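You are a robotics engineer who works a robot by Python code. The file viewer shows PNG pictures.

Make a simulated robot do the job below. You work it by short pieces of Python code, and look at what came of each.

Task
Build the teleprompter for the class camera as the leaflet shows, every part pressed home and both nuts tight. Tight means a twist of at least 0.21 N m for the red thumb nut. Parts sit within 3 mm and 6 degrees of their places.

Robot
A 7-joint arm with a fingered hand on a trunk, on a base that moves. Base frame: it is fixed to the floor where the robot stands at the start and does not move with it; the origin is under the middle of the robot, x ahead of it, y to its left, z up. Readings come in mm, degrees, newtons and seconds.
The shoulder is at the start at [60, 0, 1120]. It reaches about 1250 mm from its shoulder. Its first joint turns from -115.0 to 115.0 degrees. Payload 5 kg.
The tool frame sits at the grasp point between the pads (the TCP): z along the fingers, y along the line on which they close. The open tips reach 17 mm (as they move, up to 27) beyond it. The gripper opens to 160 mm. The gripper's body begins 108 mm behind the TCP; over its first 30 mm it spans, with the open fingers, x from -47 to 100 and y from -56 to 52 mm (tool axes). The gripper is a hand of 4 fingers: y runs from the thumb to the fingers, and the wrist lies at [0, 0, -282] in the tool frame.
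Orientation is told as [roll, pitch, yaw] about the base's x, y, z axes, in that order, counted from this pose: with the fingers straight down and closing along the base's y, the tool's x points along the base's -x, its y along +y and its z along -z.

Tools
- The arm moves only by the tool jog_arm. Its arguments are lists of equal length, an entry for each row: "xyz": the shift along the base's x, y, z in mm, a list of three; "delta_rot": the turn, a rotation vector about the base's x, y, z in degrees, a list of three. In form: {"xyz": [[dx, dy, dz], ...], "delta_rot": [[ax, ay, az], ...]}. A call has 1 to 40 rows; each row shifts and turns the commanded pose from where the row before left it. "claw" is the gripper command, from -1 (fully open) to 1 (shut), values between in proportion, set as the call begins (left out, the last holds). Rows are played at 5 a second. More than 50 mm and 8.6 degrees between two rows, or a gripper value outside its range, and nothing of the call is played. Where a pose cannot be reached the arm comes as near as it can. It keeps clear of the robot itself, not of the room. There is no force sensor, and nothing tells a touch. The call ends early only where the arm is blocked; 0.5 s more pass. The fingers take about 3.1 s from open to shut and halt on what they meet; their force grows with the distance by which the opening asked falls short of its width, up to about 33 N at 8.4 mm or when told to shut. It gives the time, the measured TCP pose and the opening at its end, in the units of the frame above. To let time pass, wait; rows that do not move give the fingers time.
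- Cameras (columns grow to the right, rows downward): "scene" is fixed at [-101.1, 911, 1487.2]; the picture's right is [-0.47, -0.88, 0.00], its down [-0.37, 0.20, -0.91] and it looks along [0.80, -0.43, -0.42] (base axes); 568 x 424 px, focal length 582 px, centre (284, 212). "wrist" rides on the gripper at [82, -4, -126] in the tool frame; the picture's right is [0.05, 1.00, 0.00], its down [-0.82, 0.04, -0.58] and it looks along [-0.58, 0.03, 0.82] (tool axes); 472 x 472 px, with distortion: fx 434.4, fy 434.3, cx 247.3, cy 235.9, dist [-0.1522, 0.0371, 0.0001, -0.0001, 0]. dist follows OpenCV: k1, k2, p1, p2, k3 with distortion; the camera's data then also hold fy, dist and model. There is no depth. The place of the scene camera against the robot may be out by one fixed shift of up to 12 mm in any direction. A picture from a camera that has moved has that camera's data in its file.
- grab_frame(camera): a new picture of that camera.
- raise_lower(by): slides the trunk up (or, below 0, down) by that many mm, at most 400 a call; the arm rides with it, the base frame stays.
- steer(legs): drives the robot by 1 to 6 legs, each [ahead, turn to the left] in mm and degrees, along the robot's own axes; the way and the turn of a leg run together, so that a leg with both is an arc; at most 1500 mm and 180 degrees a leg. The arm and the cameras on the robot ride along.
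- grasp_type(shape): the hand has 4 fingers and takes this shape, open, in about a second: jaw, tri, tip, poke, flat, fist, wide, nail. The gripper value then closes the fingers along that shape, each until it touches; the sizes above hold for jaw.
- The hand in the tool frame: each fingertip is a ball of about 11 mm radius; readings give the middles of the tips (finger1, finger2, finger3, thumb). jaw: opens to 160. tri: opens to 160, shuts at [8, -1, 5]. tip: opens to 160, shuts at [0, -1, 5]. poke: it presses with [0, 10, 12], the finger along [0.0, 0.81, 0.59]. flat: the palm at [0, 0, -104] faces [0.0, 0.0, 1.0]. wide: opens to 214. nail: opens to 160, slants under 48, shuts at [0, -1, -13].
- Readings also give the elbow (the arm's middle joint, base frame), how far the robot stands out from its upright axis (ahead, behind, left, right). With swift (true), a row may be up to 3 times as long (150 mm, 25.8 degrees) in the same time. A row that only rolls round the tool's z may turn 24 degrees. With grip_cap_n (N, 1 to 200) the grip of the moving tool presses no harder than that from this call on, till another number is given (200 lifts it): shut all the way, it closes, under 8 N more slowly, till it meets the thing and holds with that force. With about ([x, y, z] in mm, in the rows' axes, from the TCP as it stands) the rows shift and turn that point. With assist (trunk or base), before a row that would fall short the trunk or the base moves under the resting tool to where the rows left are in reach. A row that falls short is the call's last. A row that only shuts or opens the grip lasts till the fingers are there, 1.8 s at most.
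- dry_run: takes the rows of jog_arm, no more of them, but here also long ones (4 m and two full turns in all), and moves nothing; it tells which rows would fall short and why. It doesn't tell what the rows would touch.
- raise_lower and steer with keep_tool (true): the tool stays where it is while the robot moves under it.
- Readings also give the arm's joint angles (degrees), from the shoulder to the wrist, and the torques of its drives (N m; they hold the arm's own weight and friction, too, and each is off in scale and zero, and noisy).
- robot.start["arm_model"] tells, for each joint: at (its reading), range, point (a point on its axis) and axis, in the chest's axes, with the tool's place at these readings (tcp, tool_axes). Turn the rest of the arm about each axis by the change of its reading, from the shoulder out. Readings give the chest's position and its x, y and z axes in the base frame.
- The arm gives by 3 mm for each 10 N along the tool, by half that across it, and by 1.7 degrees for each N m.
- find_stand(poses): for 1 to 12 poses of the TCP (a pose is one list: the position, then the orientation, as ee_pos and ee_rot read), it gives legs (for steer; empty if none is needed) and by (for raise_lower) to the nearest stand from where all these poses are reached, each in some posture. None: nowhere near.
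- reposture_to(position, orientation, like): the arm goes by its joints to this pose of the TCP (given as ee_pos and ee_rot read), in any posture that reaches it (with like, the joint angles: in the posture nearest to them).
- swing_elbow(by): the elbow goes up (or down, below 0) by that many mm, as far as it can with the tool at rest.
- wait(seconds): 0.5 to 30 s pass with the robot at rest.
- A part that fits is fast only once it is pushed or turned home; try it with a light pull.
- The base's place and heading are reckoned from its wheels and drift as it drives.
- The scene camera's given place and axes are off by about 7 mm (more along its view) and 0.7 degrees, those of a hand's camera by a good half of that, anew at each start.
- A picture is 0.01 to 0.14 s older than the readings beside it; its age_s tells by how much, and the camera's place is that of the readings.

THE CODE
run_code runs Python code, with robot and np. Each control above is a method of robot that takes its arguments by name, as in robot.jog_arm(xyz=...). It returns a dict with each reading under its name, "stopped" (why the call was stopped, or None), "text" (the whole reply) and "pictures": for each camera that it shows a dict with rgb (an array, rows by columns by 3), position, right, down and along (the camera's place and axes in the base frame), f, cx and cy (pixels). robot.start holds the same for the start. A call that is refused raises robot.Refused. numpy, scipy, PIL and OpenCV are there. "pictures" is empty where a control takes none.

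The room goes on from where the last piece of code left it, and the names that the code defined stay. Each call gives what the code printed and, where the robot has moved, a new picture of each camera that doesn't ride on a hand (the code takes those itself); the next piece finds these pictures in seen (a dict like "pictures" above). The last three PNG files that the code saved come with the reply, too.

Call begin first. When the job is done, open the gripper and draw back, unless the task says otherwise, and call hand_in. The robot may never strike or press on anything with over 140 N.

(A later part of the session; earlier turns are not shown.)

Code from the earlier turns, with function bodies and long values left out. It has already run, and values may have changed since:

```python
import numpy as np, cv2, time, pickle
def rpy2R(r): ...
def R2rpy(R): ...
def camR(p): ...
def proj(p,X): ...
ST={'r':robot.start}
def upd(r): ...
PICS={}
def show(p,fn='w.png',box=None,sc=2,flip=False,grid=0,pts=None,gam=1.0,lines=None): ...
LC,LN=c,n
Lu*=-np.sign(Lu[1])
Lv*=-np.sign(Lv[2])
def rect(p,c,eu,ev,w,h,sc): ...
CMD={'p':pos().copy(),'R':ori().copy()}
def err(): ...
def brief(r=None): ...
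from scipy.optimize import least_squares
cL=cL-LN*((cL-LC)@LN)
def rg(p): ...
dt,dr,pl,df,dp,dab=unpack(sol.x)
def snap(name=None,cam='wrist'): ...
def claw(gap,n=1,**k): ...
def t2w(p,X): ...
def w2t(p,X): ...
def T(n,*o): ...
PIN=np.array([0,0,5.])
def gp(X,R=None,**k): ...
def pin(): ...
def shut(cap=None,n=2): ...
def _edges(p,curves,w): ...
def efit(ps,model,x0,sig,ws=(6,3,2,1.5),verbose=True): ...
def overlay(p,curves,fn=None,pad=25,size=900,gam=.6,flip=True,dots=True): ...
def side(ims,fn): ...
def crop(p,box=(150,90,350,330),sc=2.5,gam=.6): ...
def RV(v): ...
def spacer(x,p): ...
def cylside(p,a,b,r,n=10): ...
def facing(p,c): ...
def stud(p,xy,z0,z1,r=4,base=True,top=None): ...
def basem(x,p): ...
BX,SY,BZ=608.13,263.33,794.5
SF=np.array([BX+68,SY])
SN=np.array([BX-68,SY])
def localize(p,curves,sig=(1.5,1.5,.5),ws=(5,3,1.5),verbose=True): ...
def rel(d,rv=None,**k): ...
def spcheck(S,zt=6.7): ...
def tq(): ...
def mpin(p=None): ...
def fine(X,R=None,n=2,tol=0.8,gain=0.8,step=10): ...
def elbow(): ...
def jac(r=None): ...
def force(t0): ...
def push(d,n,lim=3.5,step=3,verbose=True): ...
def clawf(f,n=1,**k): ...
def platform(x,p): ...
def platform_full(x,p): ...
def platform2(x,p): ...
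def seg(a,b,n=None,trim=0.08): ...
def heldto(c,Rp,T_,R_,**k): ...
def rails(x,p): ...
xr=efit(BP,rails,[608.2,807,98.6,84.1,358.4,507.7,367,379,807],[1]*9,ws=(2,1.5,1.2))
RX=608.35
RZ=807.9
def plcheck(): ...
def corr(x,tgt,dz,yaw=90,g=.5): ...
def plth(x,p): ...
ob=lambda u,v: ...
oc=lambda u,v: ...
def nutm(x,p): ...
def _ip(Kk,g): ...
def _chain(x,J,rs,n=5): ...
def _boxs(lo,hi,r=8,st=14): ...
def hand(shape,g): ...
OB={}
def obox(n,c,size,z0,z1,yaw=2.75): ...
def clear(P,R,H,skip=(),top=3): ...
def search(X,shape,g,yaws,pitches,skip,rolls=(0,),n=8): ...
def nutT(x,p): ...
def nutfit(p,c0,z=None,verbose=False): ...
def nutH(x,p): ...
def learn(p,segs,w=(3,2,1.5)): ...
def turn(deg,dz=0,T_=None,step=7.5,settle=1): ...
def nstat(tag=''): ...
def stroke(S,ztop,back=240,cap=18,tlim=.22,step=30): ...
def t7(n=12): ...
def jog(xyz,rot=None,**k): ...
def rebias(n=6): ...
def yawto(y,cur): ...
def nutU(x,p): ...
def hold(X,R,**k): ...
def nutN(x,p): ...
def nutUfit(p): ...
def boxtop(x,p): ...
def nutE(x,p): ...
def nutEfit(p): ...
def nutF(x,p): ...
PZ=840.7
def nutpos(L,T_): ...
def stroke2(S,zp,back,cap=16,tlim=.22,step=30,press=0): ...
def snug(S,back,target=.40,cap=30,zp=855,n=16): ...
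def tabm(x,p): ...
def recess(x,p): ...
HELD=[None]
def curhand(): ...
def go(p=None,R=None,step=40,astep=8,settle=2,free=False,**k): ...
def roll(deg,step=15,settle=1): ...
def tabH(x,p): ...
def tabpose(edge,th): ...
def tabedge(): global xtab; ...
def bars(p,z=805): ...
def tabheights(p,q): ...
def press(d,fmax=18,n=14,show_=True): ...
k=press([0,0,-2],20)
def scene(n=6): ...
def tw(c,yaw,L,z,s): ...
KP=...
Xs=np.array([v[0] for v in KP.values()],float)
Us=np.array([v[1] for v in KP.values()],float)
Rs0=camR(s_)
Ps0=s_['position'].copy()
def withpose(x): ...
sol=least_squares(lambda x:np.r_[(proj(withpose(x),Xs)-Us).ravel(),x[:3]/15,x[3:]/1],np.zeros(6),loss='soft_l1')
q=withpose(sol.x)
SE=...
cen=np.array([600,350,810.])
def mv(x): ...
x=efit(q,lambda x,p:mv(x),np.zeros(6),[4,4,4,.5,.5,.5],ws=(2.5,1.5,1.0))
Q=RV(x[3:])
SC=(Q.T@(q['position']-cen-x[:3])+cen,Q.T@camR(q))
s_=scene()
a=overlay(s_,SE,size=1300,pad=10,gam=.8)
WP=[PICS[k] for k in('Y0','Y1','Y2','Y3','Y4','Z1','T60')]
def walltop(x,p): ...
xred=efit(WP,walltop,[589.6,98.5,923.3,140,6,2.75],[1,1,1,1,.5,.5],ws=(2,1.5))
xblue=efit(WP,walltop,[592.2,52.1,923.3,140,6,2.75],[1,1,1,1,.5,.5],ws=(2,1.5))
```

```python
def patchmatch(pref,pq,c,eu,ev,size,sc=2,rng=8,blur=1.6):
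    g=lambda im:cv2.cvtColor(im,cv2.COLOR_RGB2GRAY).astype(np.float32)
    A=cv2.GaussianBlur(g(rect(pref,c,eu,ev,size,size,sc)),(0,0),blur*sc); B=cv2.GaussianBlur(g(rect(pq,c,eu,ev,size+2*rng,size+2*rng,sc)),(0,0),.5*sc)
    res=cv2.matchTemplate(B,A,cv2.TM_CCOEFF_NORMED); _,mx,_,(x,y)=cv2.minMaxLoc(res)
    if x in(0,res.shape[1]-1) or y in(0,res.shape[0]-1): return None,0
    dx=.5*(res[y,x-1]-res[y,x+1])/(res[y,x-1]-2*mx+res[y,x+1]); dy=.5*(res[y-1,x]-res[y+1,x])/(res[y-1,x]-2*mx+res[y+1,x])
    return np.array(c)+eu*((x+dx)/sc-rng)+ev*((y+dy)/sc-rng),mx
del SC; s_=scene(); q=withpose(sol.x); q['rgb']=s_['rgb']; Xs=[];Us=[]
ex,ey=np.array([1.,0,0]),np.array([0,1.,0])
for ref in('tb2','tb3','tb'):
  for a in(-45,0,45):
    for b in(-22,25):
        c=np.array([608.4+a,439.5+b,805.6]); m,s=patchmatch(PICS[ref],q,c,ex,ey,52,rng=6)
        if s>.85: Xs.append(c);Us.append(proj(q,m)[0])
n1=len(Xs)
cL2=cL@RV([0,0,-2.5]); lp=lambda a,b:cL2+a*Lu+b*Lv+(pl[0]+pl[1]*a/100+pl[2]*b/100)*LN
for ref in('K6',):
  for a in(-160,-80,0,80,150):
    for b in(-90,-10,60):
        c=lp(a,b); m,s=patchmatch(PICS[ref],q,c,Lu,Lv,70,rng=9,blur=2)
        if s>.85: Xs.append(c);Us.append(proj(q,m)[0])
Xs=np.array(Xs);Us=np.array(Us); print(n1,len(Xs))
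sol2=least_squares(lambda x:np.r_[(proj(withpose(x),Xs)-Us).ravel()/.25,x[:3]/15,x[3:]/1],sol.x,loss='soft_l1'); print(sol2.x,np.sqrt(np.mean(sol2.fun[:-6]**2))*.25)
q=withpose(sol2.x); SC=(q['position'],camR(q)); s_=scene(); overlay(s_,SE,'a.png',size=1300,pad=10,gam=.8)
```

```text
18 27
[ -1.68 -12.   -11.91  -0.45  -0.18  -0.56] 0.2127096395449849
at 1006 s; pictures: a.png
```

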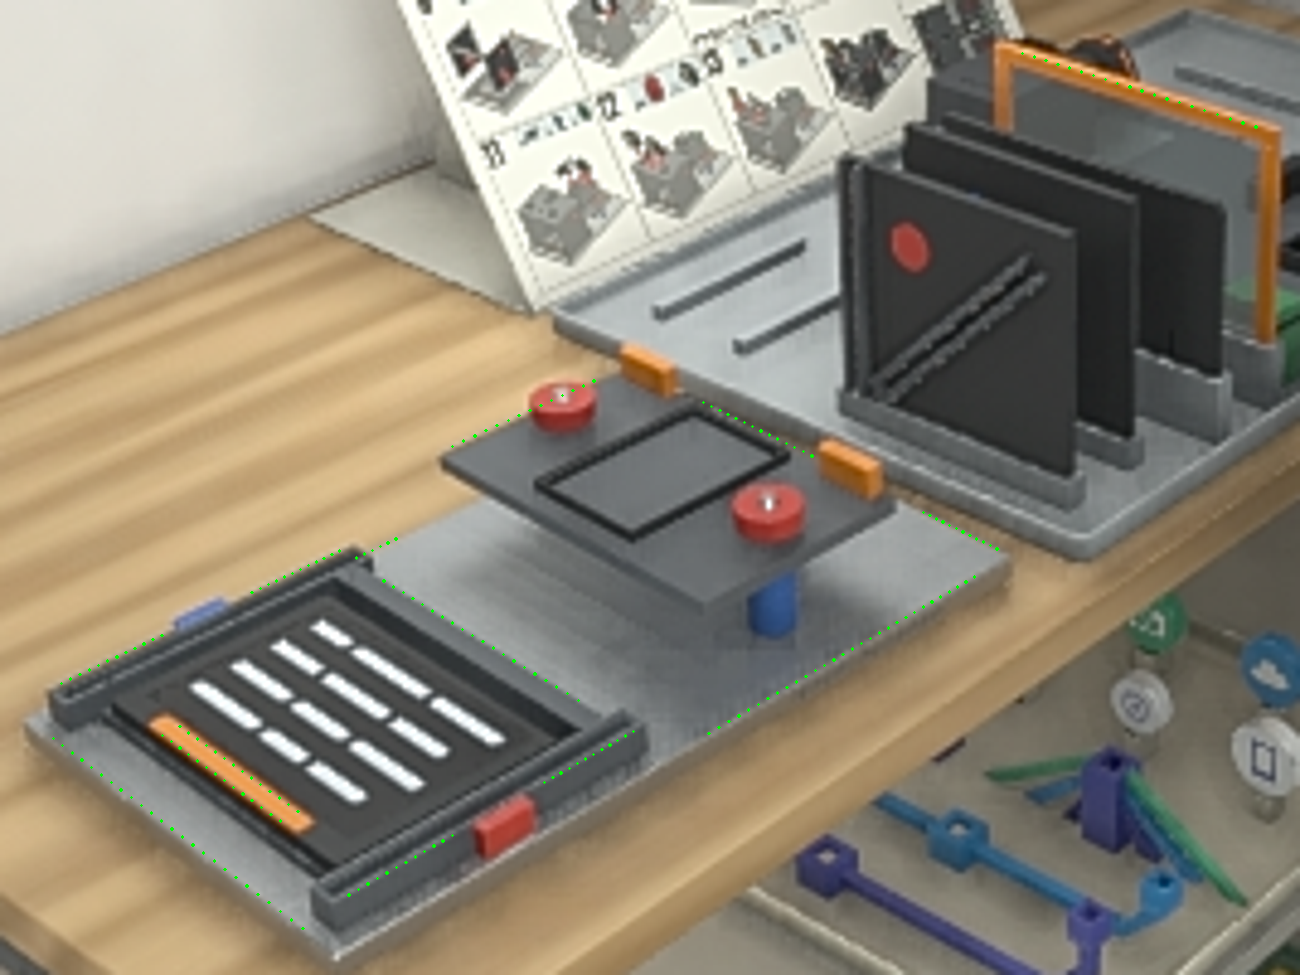

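```python
claw(17,2); claw(17); SKIP={'red'}
Rg=rpy2R([4,0,2.9]); G=np.array([588,98.1+2.2,912.5])
gp(G+[0,0,70],Rg); gp(G+[0,0,32],Rg,step=12); p=snap(); print(mpin(p)-pin(),ST['r']['finger_gap'])
x=efit(p,lambda x,p:walltop([x[0],x[1],924,140,6,x[2]],p),[590,98.2,2.9],[1,2,.5],ws=(5,3,2))
show(p,'a.png',flip=True,gam=.6,lines=[proj(p,c) for c in walltop([x[0],x[1],924,140,6,x[2]],p)])
```

```text
[ 0.02  4.02 -4.04] 15.4
fit [589.76  98.39   2.84] med|res| 0.34 px, n 53/58
at 1010 s; pictures: scene, a.png
```

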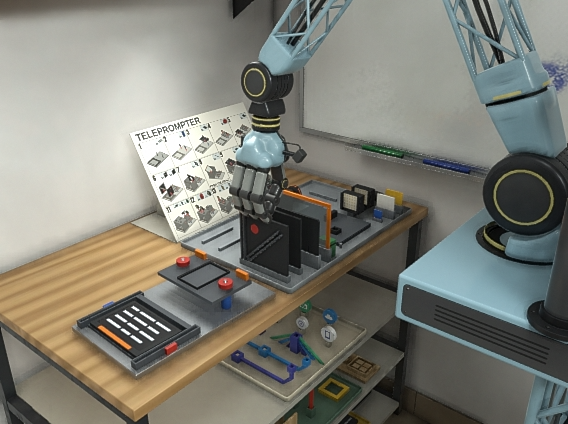

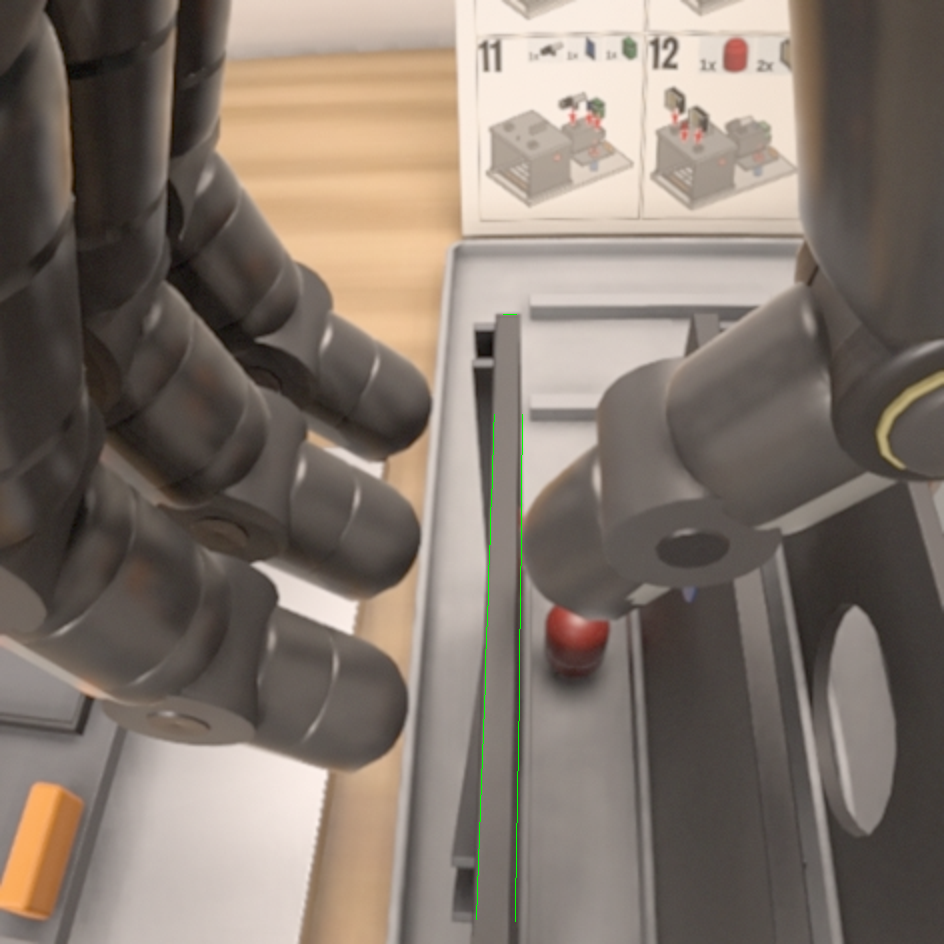

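```python
import inspect
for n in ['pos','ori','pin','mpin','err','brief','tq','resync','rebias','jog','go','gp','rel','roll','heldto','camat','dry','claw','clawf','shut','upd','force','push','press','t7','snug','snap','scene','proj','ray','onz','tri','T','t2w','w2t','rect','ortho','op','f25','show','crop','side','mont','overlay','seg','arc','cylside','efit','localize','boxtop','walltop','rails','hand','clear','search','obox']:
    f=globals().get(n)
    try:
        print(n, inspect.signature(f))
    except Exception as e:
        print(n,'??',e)
print(brief())
print(CMD)
```

```text
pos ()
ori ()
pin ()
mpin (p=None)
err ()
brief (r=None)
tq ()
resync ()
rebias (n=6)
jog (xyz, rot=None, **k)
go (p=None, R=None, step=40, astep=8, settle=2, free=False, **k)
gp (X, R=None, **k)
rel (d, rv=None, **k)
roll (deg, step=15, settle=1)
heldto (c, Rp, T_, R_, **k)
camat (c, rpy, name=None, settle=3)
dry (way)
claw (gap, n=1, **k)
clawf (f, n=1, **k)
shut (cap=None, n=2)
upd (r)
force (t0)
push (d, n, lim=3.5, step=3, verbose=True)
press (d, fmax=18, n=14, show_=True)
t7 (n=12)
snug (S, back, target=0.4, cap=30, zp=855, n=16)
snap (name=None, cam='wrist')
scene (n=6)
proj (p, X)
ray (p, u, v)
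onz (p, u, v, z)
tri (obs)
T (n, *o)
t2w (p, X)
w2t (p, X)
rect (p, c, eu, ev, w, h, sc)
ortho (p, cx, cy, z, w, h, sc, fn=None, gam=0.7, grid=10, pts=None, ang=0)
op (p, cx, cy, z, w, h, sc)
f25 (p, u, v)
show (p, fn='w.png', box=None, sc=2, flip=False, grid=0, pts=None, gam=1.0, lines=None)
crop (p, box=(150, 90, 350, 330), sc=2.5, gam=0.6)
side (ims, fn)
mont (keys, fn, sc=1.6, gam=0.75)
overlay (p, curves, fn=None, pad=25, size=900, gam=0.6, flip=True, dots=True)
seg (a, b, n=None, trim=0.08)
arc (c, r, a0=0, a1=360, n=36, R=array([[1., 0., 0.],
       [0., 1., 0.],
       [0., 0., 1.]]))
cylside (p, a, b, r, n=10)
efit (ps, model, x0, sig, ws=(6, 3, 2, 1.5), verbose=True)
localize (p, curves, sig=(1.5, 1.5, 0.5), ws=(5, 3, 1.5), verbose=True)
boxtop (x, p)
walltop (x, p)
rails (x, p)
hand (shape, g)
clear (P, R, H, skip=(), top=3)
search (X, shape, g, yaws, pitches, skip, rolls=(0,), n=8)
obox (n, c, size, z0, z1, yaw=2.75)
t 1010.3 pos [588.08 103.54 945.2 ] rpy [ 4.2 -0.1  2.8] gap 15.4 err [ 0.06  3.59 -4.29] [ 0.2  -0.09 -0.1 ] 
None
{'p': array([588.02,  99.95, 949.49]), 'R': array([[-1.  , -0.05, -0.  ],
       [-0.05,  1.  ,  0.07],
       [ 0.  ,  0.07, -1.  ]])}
at 1010 s; pictures: none, as the robot has not moved
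```

```python
s=scene(); show(s,'s.png',sc=2)
w=snap('w0'); show(w,'w.png',sc=2,flip=True,gam=.7)
print(list(PICS.keys()))
print({k:(v[0].round(1),v[1].round(1)) for k,v in OB.items()})
```

```text
['L0', 'LF0_40', 'LF0_-35', 'LF0_-115', 'LF0_-195', 'LF0_-270', 'LF1_-270', 'LF1_-195', 'LF1_-115', 'LF1_-35', 'LF1_40', 'T420', 'T250', 'T60', 'T-130', 'T-330', 'C0', 'K0', 'K1', 'K2', 'K3', 'K4', 'K5', 'K6', 'K7', 'K8', 'K9', 'K10', 'K11', 'K12', 'K13', 'B0', 'B1', 'B2', 'B3', 'B4', 'B5', 'B6', 'Y0', 'Y1', 'Y2', 'Y3', 'Y4', 'Y5', 'Y6', 'Y7', 'Y8', 'Y9', 'Y10', 'Y11', 'Y12', 'g', 'g0', 'g1', 'g2', 'h', 's1', 'm', 'n1', 'n2', 'Z0', 'Z1', 'Z2', 't1', 't2', 't3', 't4', 'tb', 'tb2', 'tb3', 'tb4', 'w0']
{'floor': (array([ 670. , -140. ,  762.5]), array([172.5, 285. ,  22.5])), 'table': (array([760.,  35., 761.]), array([275., 510.,  21.])), 'red': (array([589.6, 101.5, 854.2]), array([70. ,  6. , 69.2])), 'blue': (array([592.3,  49. , 854.2]), array([70. ,  6. , 69.2])), 'back': (array([594.3,   7.3, 848. ]), array([84.,  3., 63.])), 'glass': (array([597.5, -36.3, 858.2]), array([87. ,  3.5, 73.2])), 'glassH': (array([597.5, -36.3, 801.8]), array([90. ,  6. , 16.8])), 'batt': (array([533.5, -64. , 807. ]), array([19.5, 11.5, 22. ])), 'roof': (array([ 636.5, -188. ,  791. ]), array([99. , 73.5,  6. ])), 'roofH': (array([ 638., -215.,  800.]), array([ 7.5, 25. , 15. ])), 'sock1': (array([ 695. , -151. ,  796.5]), array([11.5, 11.5, 11.5])), 'sock2': (array([ 578. , -157. ,  796.5]), array([11.5, 11.5, 11.5])), 'pin': (array([ 635., -145.,  796.]), array([ 3.5,  3.5, 11. ])), 'cam': (array([ 797. , -166. ,  815.5]), array([29. , 43. , 30.5])), 'camB': (array([ 795., -108.,  805.]), array([23., 14., 20.])), 'lens': (array([ 800. , -240. ,  813.5]), array([24. , 31. , 28.5])), 'L1':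 (array([ 624.5, -293. ,  818.5]), array([30. , 14. , 33.5])), 'L2': (array([ 627. , -347. ,  818.8]), array([30. , 14. , 33.8])), 'mic': (array([ 632. , -392. ,  805.5]), array([40. , 13. , 20.5])), 'fw': (array([ 551. , -351. ,  818.5]), array([28. ,  5. , 33.5])), 'fy': (array([ 553. , -394. ,  818.5]), array([28. ,  5. , 33.5])), 'sd': (array([ 551. , -312. ,  801.5]), array([14. ,  4.5, 16.5])), 'leaf': (array([948.2, -69.1, 903.8]), array([215., 170.,  10.])), 'plat': (array([608.1, 264. , 839. ]), array([88., 55.,  7.])), 'nutF': (array([676.1, 263.3, 849. ]), array([15., 15.,  8.])), 'nutN': (array([540.1, 263.3, 849. ]), array([15., 15.,  8.])), 'rimF': (array([ 865.3, -330. ,  790. ]), array([  1., 100.,   5.])), 'bar': (array([ 761. , -269.5,  790. ]), array([49. ,  3.5,  5. ])), 'shelf': (array([ 408.1, -478.3,  924. ]), array([350.,  35.,  12.])), 'wall': (array([ 758.4, -529.9, 1200. ]), array([1200.,   50., 1200.])), 'bar2': (array([ 764., -342.,  790.]), array([49. ,  3.5,  5. ])), 'base': (array([608.1, 335. , 788.2]), array([107. , 179. ,   6.2])), 'railN': (array([517. , 433.5, 801. ]), array([ 7.3, 74.5,  7. ])), 'railF': (array([699.6, 433.5, 801. ]), array([ 7.3, 74.5,  7. ])), 'xbar': (array([608.1, 373.5, 801. ]), array([85.,  6.,  7.])), 'tally': (array([638.4,  79.1, 798.5]), array([10. , 10. , 13.5])), 'tablet': (array([608.4, 439.5, 799.8]), array([78. , 51.5,  5.8]))}
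at 1010 s; pictures: s.png, w.png
```

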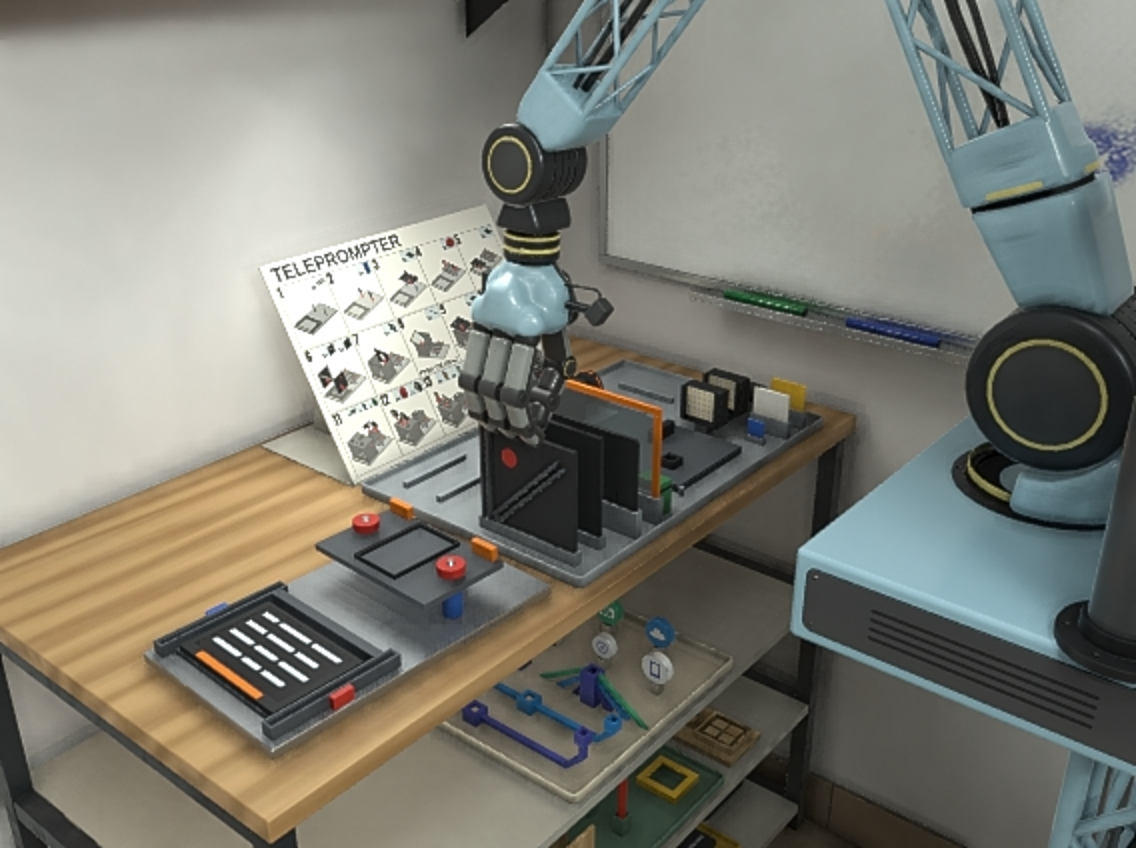

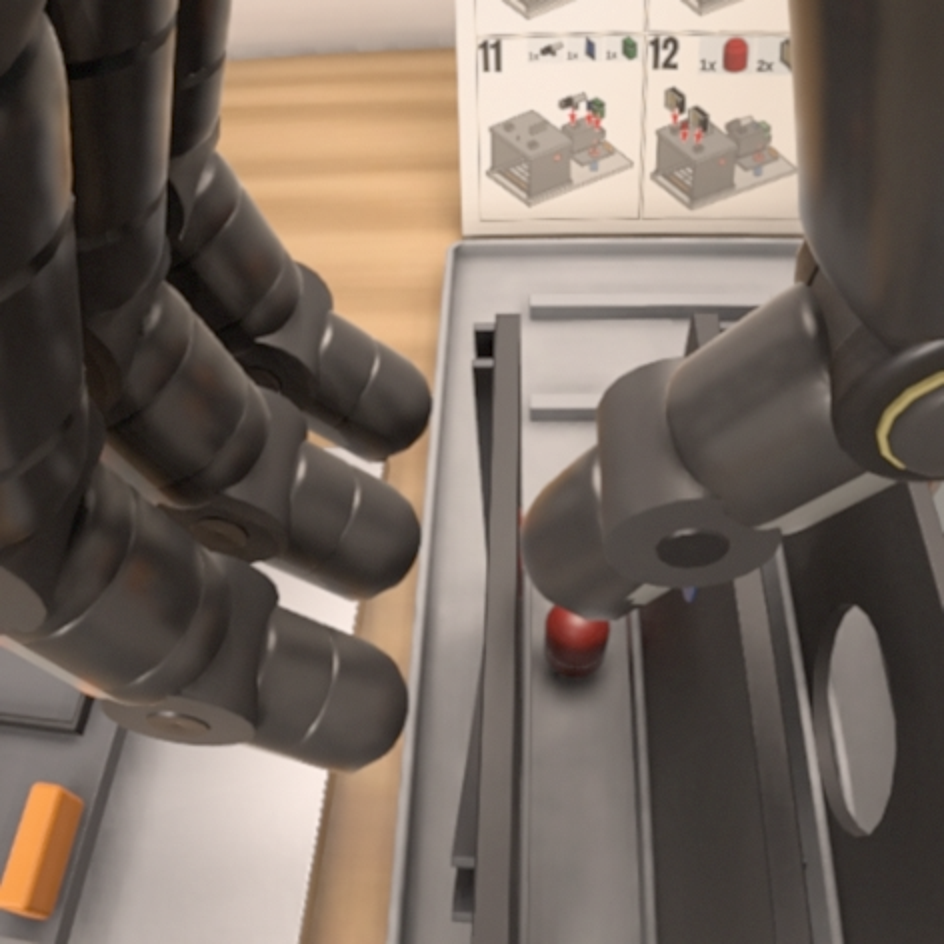

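```python
print(G, pin(), mpin())
rebias()
print(pin(), mpin())
gp(G+[0,0,28]); print(pin(),mpin(),err())
gp(G+[0,0,18]); print(pin(),mpin(),err())
w=snap('w0'); show(w,'w.png',sc=2,flip=True,gam=.7)
```

```text
[588.  100.3 912.5] [588.  100.3 944.5] [588.02 104.32 940.46]
bias [-0.02  2.89 -2.7 ] [ 0.25 -0.04 -0.1 ]
[587.98 103.22 941.8 ] [588.84 103.55 941.16]
[588.  100.3 940.5] [587.93 101.22 940.3 ] (array([ 0.56,  0.79, -0.59]), array([0.05, 0.05, 0.  ]))
[588.  100.3 930.5] [588.6  100.12 931.13] (array([ 0.1 , -0.22,  0.71]), array([0.05, 0.05, 0.  ]))
at 1015 s; pictures: scene, w.png
```

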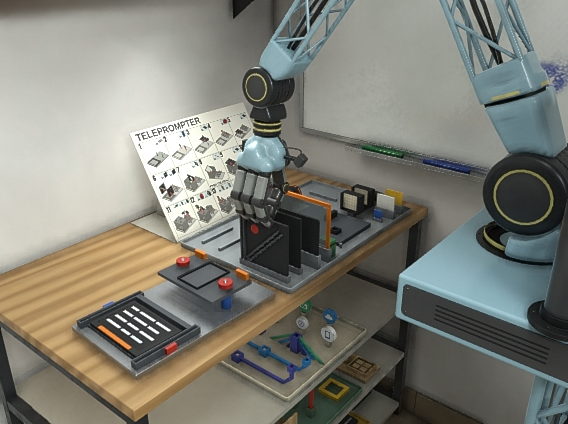

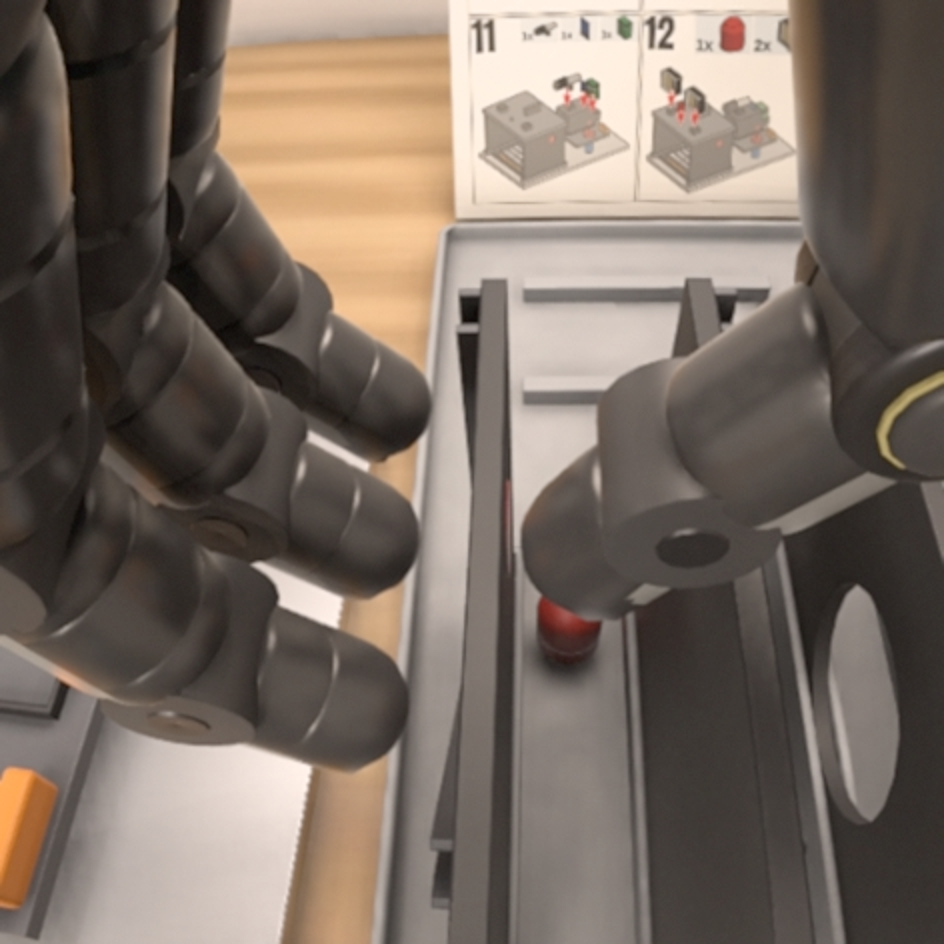

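```python
t0=tq()
for dz in (12,7,3,0):
    gp(G+[0,0,dz],step=4); print(pin(),mpin(),force(t0)[:3].round(1))
w=snap('w1'); show(w,'w.png',sc=2,flip=True,gam=.7)
s=scene(); show(s,'s.png',box=(200,150,350,300),sc=6,gam=.7)
```

```text
[588.  100.3 924.5] [587.26  99.79 925.1 ] [ 0.2  1.  -0. ]
[588.  100.3 919.5] [588.28 100.71 918.96] [0.4 0.3 0.8]
[588.  100.3 915.5] [588.54 101.58 915.73] [0.7 0.2 0.7]
[588.  100.3 912.5] [587.54 100.88 912.71] [ 0.7  0.8 -0.5]
at 1018 s; pictures: scene, w.png, s.png
```

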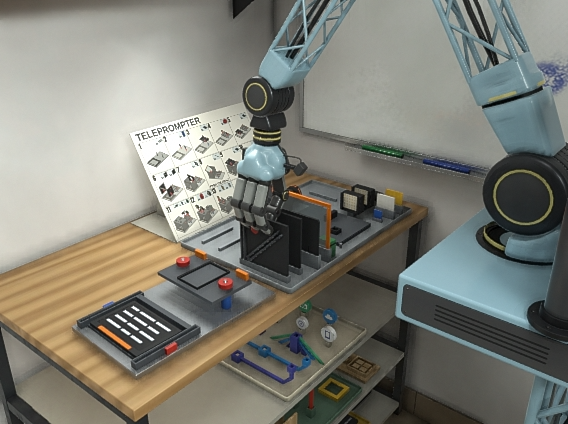

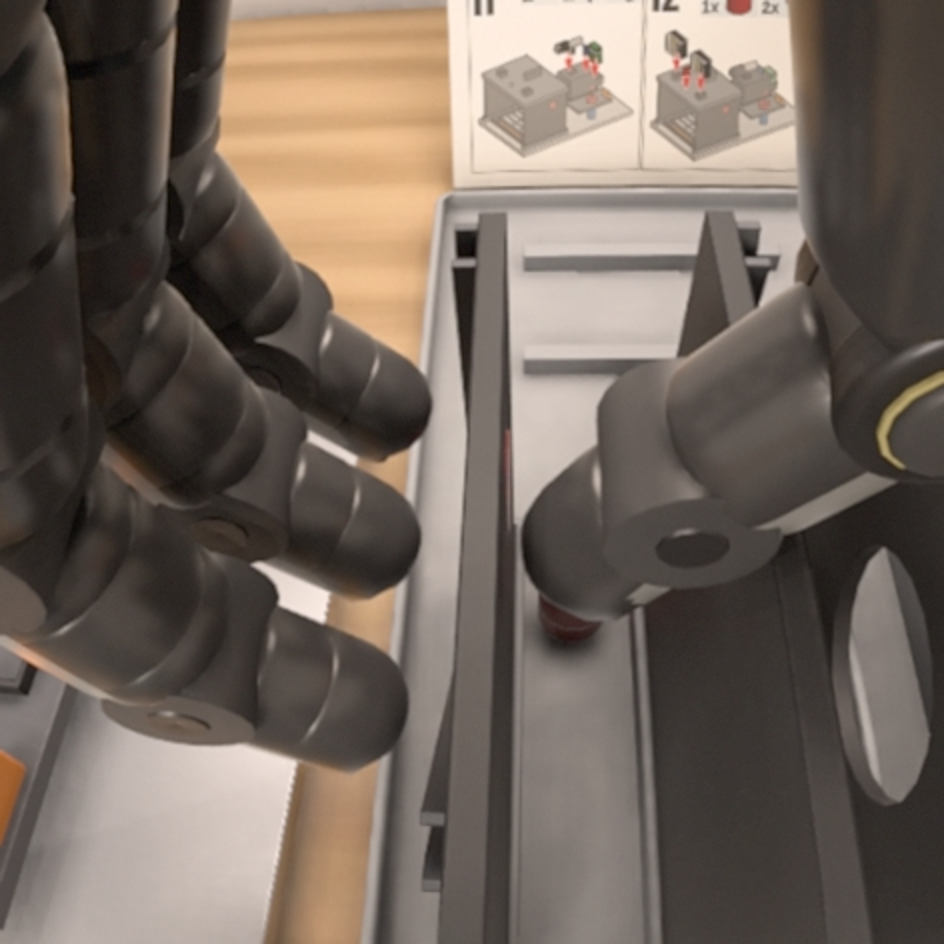

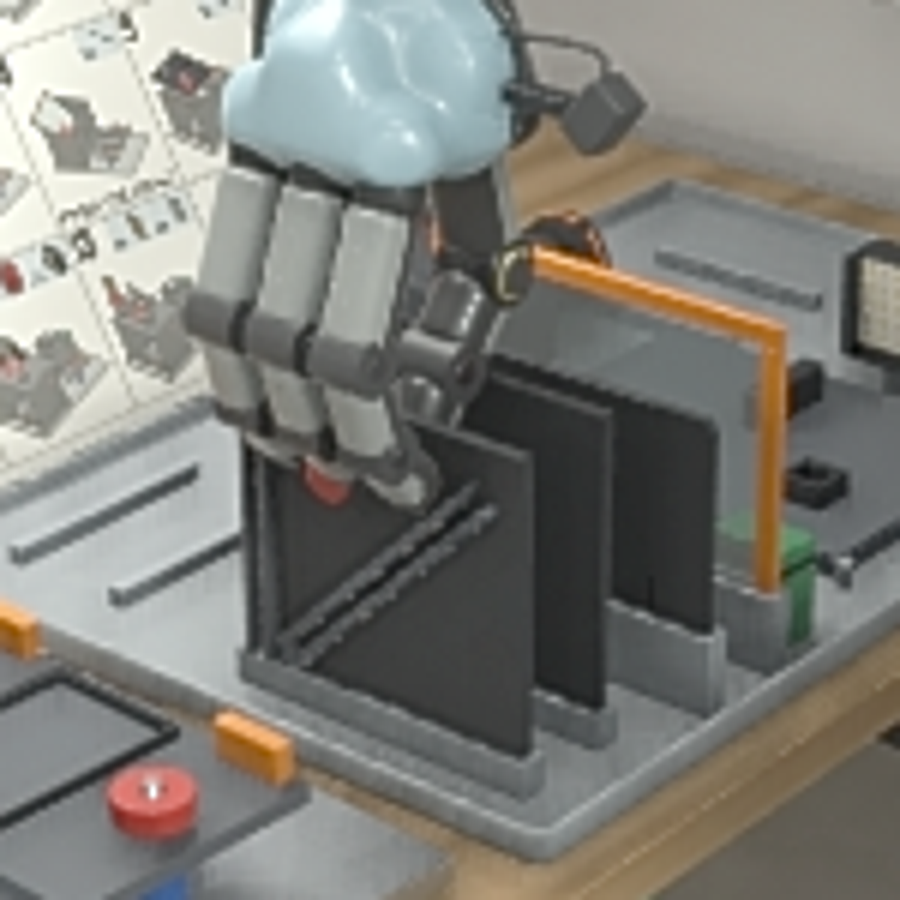

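```python
jog([[0,0,0]],claw=1-2*12/160)
gp([588,98.5,912.5],step=4,settle=1); print(mpin())
t0=tq()
shut(25,3); print(brief(), force(t0)[:3].round(1))
print({k:v for k,v in ST['r'].items() if k not in('text','pictures')})
w=snap('w2'); show(w,'w.png',sc=2,flip=True,gam=.7)
```

```text
[587.61  99.26 911.76]
t 1021.6 pos [588.11  97.91 916.3 ] rpy [4.3 0.  2.8] gap 0.5 err [ 0.1  -0.22 -1.19] [0.05 0.05 0.  ] 
None [ 0.2  0.3 -2.2]
{'stopped': None, 'time': 1021.6, 'ee_pos': [952.9, 373.8, 916.3], 'ee_rot': [4.3, 0.0, 22.2], 'finger_gap': 0.5, 'shape': 'jaw', 'fingertips': [[29.7, 9.9, 5.8], [-0.1, 9.6, 6.0], [-30.1, 10.3, 7.0], [-0.8, -12.7, 3.9]], 'joint angles': [-0.9, 24.3, 5.2, 122.0, 3.7, 33.4, -87.9], 'joint torques': [-1.47, -31.46, -0.99, -15.54, -0.08, -0.14, -0.25], 'elbow': [705.5, 207.7, 1557.7], "joints allow a turn about the tool's z of": [310.0, -140.0], 'trunk travel left (down, up)': [-474.0, 516.0], 'robot x, y, heading': [430.7, 86.1, 21.9], 'stands out': [650.0, 310.0, 350.0, 350.0], 'chest position': [426.3, 87.9, 1118.0], 'chest axes': [[0.9286, 0.3711, -0.0001], [-0.3711, 0.9286, -0.0001], [0.0001, 0.0002, 1.0]]}
at 1022 s; pictures: scene, w.png
```

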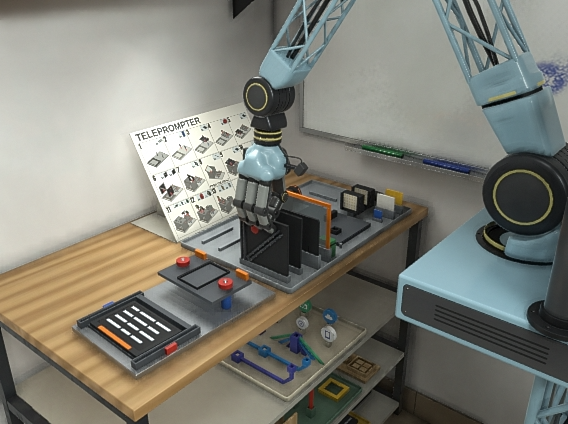

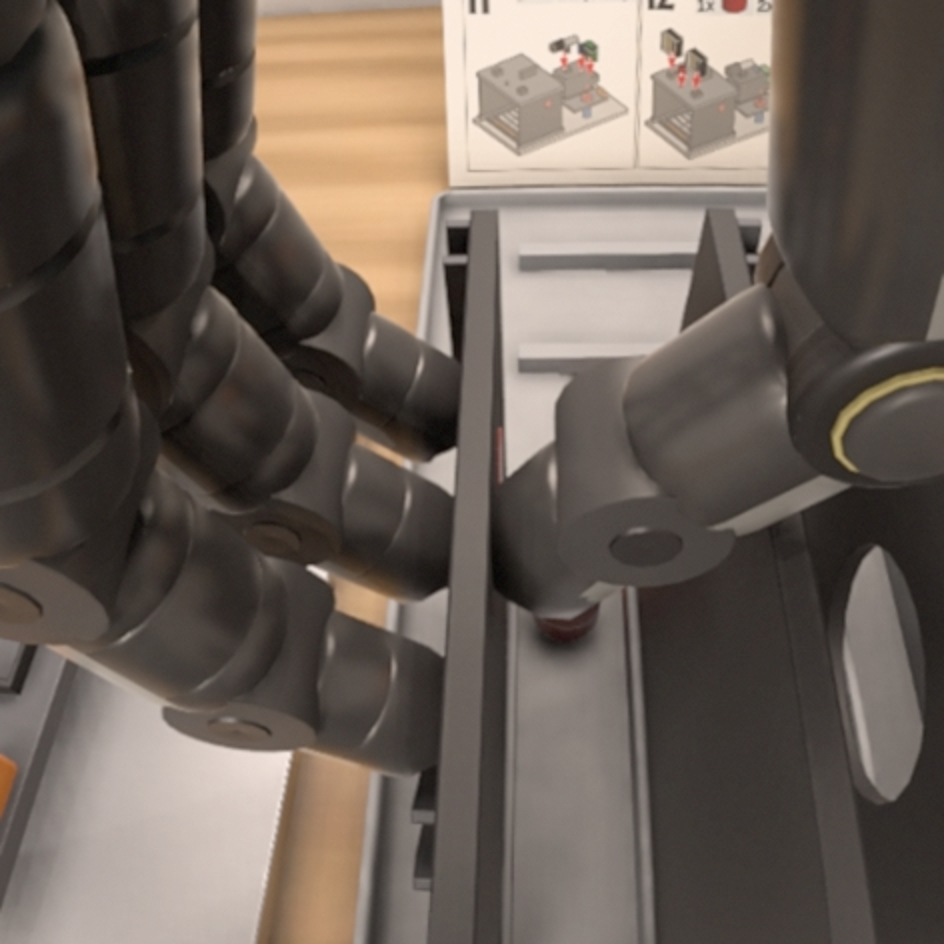

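```python
s0=scene(); PICS['sRed0']=s0
t0=tq()
for i in range(4):
    rel([0,0,6],step=6,settle=1); print(mpin(),force(t0)[:3].round(1))
rel([0,0,20],step=10)
w=snap('w3'); 
side([show(PICS['w2'],None,sc=1.5,flip=True,gam=.6) if False else crop(PICS['w2'],(160,20,320,400),2.5), crop(w,(160,20,320,400),2.5)],'w.png')
s=scene(); show(s,'s.png',box=(200,150,350,300),sc=6,gam=.7)
```

```text
[588.38  99.41 918.04] [-0.3 -0.2 -0.3]
[587.94  98.87 925.39] [-0.2 -0.2  0.7]
[588.62  98.8  930.49] [-0.4 -0.7 -0.8]
[586.64  98.94 936.55] [-1.2  0.1  2.5]
at 1026 s; pictures: scene, w.png, s.png
```

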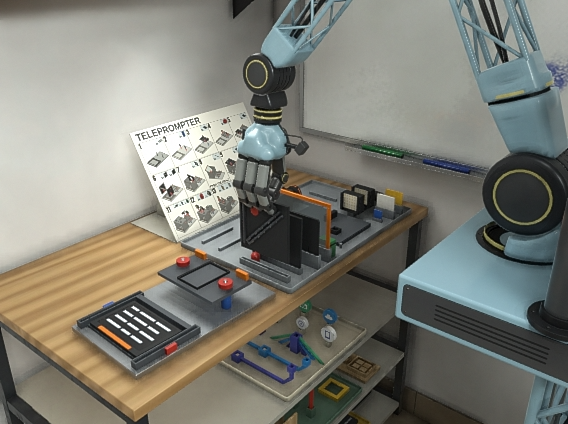

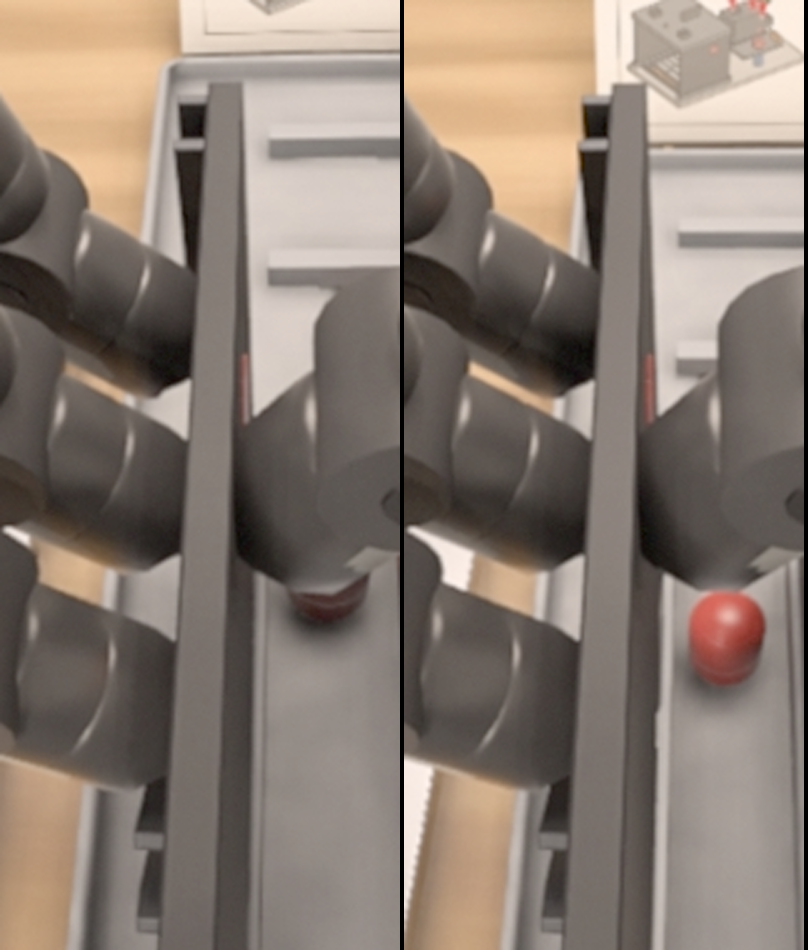

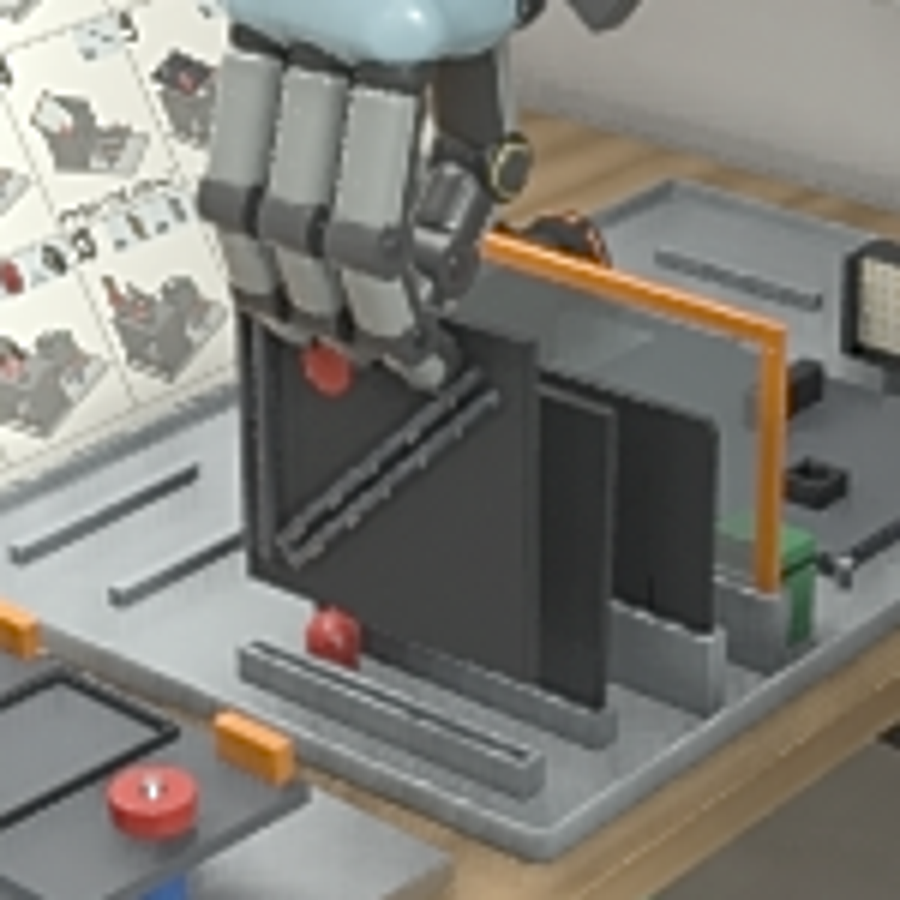

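```python
w=PICS['w2']; print(w.keys())
xw=efit(w,walltop,[589.8,98.4,924,140,6,2.84],[1,1,1,.3,.2,.5],ws=(5,3,2))
overlay(w,walltop(xw,w),'w.png')
Rw=w['Rt'].T@RV([0,0,xw[5]]); Tw=w2t(w,xw[:3]); print(Tw,R2rpy(w['Rt']),Rw)
def wallpts(L=140,H=138):
    P=[[a,0,-b,4] for a in np.linspace(-L/2+4,L/2-4,12) for b in (4,H/2,H-4)]
    return np.array(P)
def sethold(P,T_,R_): 
    P=np.array(P,float); HELD[0]=np.c_[P[:,:3]@R_.T+np.ravel(T_),P[:,3]]
Tw=np.ravel(Tw); sethold(wallpts(),Tw,Rw)
rel([0,0,50])
heldto([560,260,1015],RV([0,0,-45]),Tw,Rw,settle=0)
heldto([517.15,433.45,985],RV([0,0,-90]),Tw,Rw)
print(brief())
s=scene(); show(s,'s.png',box=(60,200,260,380),sc=5,gam=.7)
w=snap('w4'); show(w,'w2.png',sc=2,flip=True,gam=.7)
```

```text
dict_keys(['position', 'right', 'down', 'along', 'f', 'cx', 'cy', 'fy', 'dist', 'model', 'age_s', 'rgb', 'cam', 'tcp', 'R', 'cp', 'cR', 'q', 'raw', 'P', 'Rt'])
fit [590.12  97.45 924.25 140.01   5.32   2.99] med|res| 0.18 px, n 53/58
[-2.48 -0.53 -8.01] [ 4.24 -0.07  2.77] [[-1.    0.   -0.  ]
 [ 0.    1.    0.07]
 [ 0.    0.07 -1.  ]]
t 1030.4 pos [518.03 435.98 977.3 ] rpy [  4.3  -0.3 -89.8] gap 0.5 err [-0.25  0.06  0.26] [-0.23 -0.06  0.42] 
None
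at 1030 s; pictures: scene, w.png, s.png, w2.png
```

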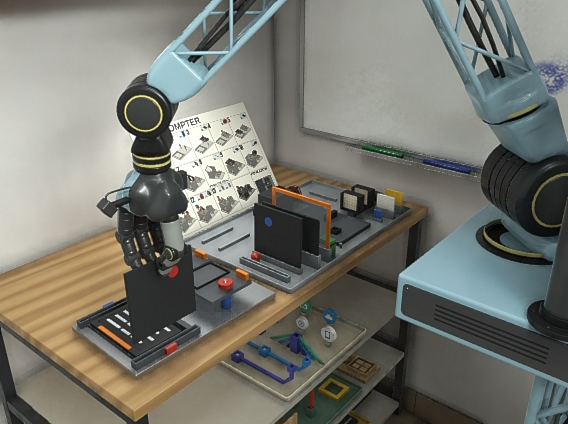

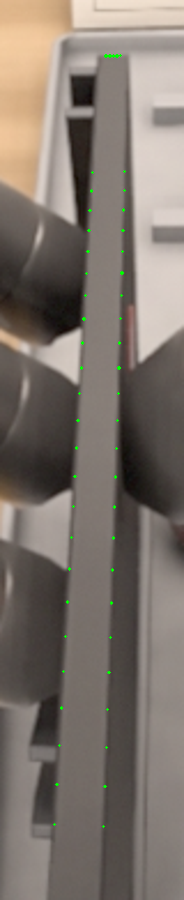

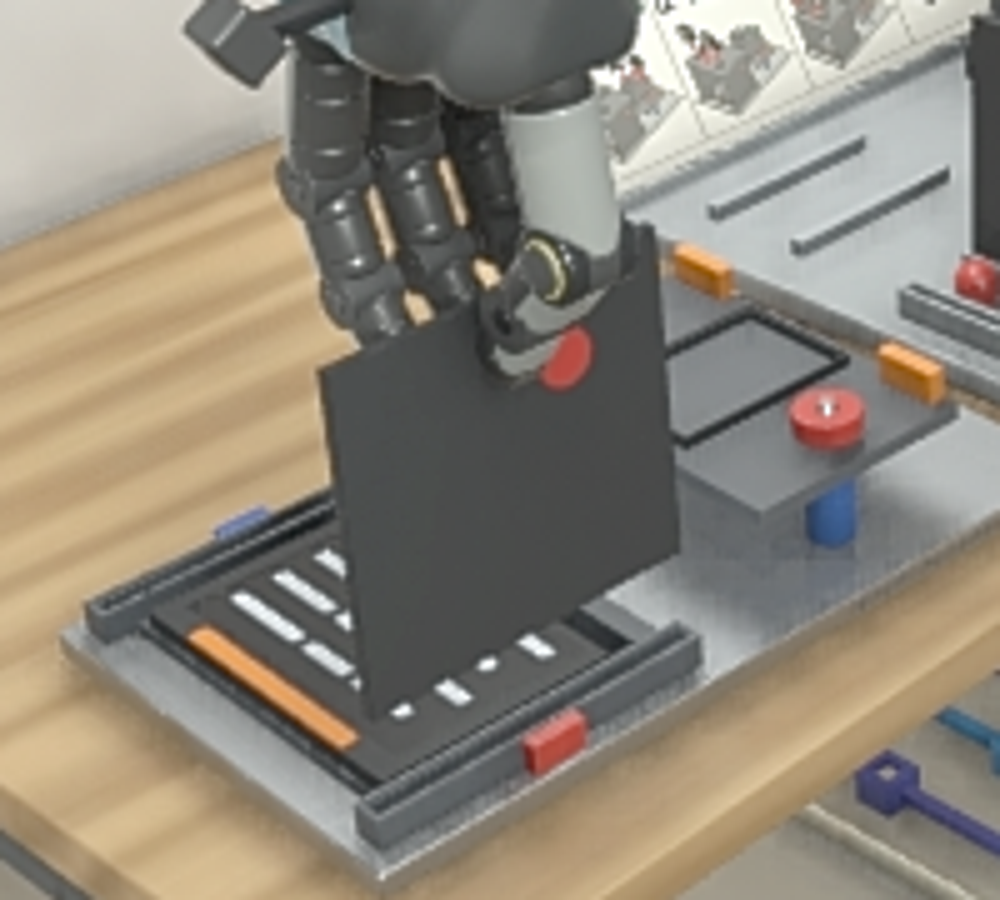

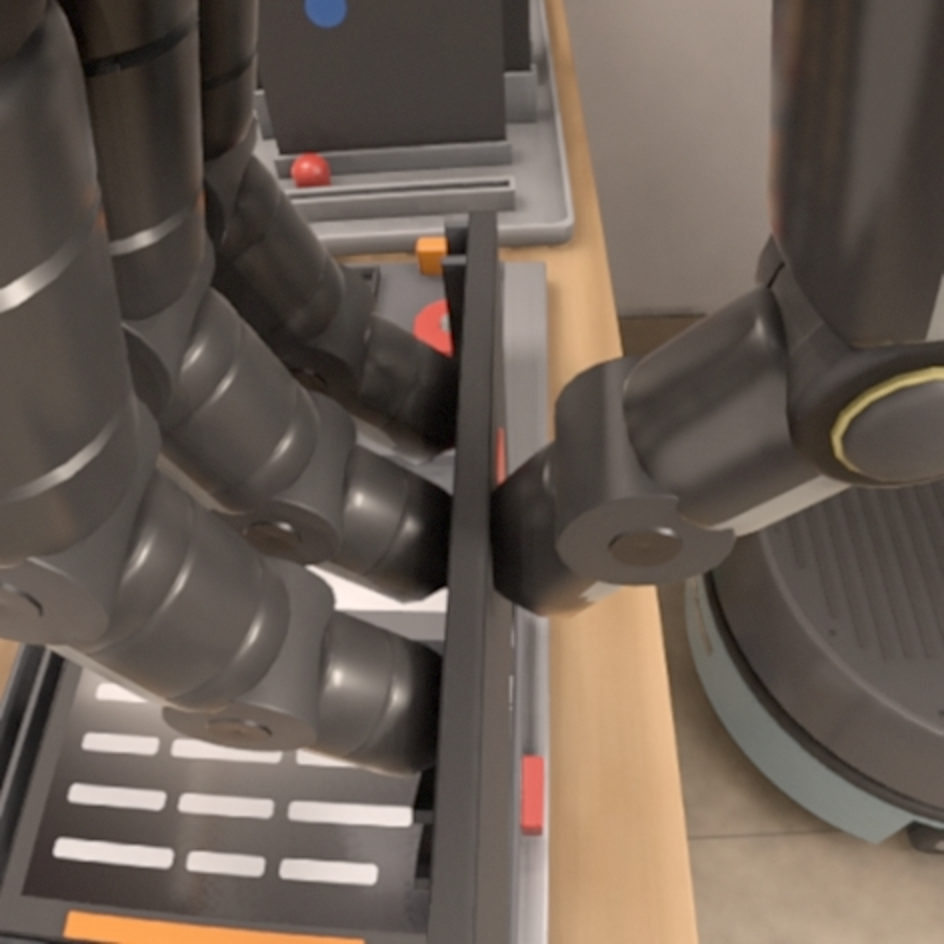

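```python
SKIP.clear(); SKIP.update({'red'})
heldto([517.15,433.45,954],RV([0,0,-90]),Tw,Rw,step=15,settle=3)
s=scene(8); PICS['sRed1']=s; w=snap('w5')
print(brief(), t2w(w,Tw))
def wallpose(x): # top centre xyz, yaw, lean (about wall x), pitch
    return np.array(x[:3]), RV([0,0,x[3]])@RV([x[4],0,0])@RV([0,x[5],0])
def wface(x,p,side=-1,t=5.6):
    c,R=wallpose(x); H=x[6]; W=lambda a,b,h:c+R@np.array([a*70,b*t/2,-h*H])
    return [seg(W(-1,side,1),W(1,side,1),24),seg(W(-1,-side,0.0),W(-1,-side,1),20),seg(W(1,side,0),W(1,side,1),20),seg(W(-1,-side,0),W(-.3,-side,0),10)]
x0=np.r_[np.ravel(t2w(w,Tw)),-90,0,0,137]
xs=efit(s,wface,x0,[.5,2,1,.5,.3,.5,3],ws=(3,2,1.5))
overlay(s,wface(xs,s)+rails(xr,s),'s.png',size=1100)
print(xr)
show(w,'w.png',box=(170,0,270,230),sc=5,flip=True,gam=.6)
```

```text
t 1031.7 pos [519.4  436.56 946.9 ] rpy [  4.3  -0.2 -89.6] gap 0.5 err [1.12 0.64 0.86] [-0.13 -0.06  0.62] 
None [518.36 432.81 955.32]
fit [518.41 432.35 955.04 -89.51  -0.26   0.08 148.65] med|res| 0.16 px, n 72/74
[608.41 807.88  98.44  83.92 359.01 507.91 367.64 379.37 808.25]
at 1032 s; pictures: scene, s.png, w.png
```

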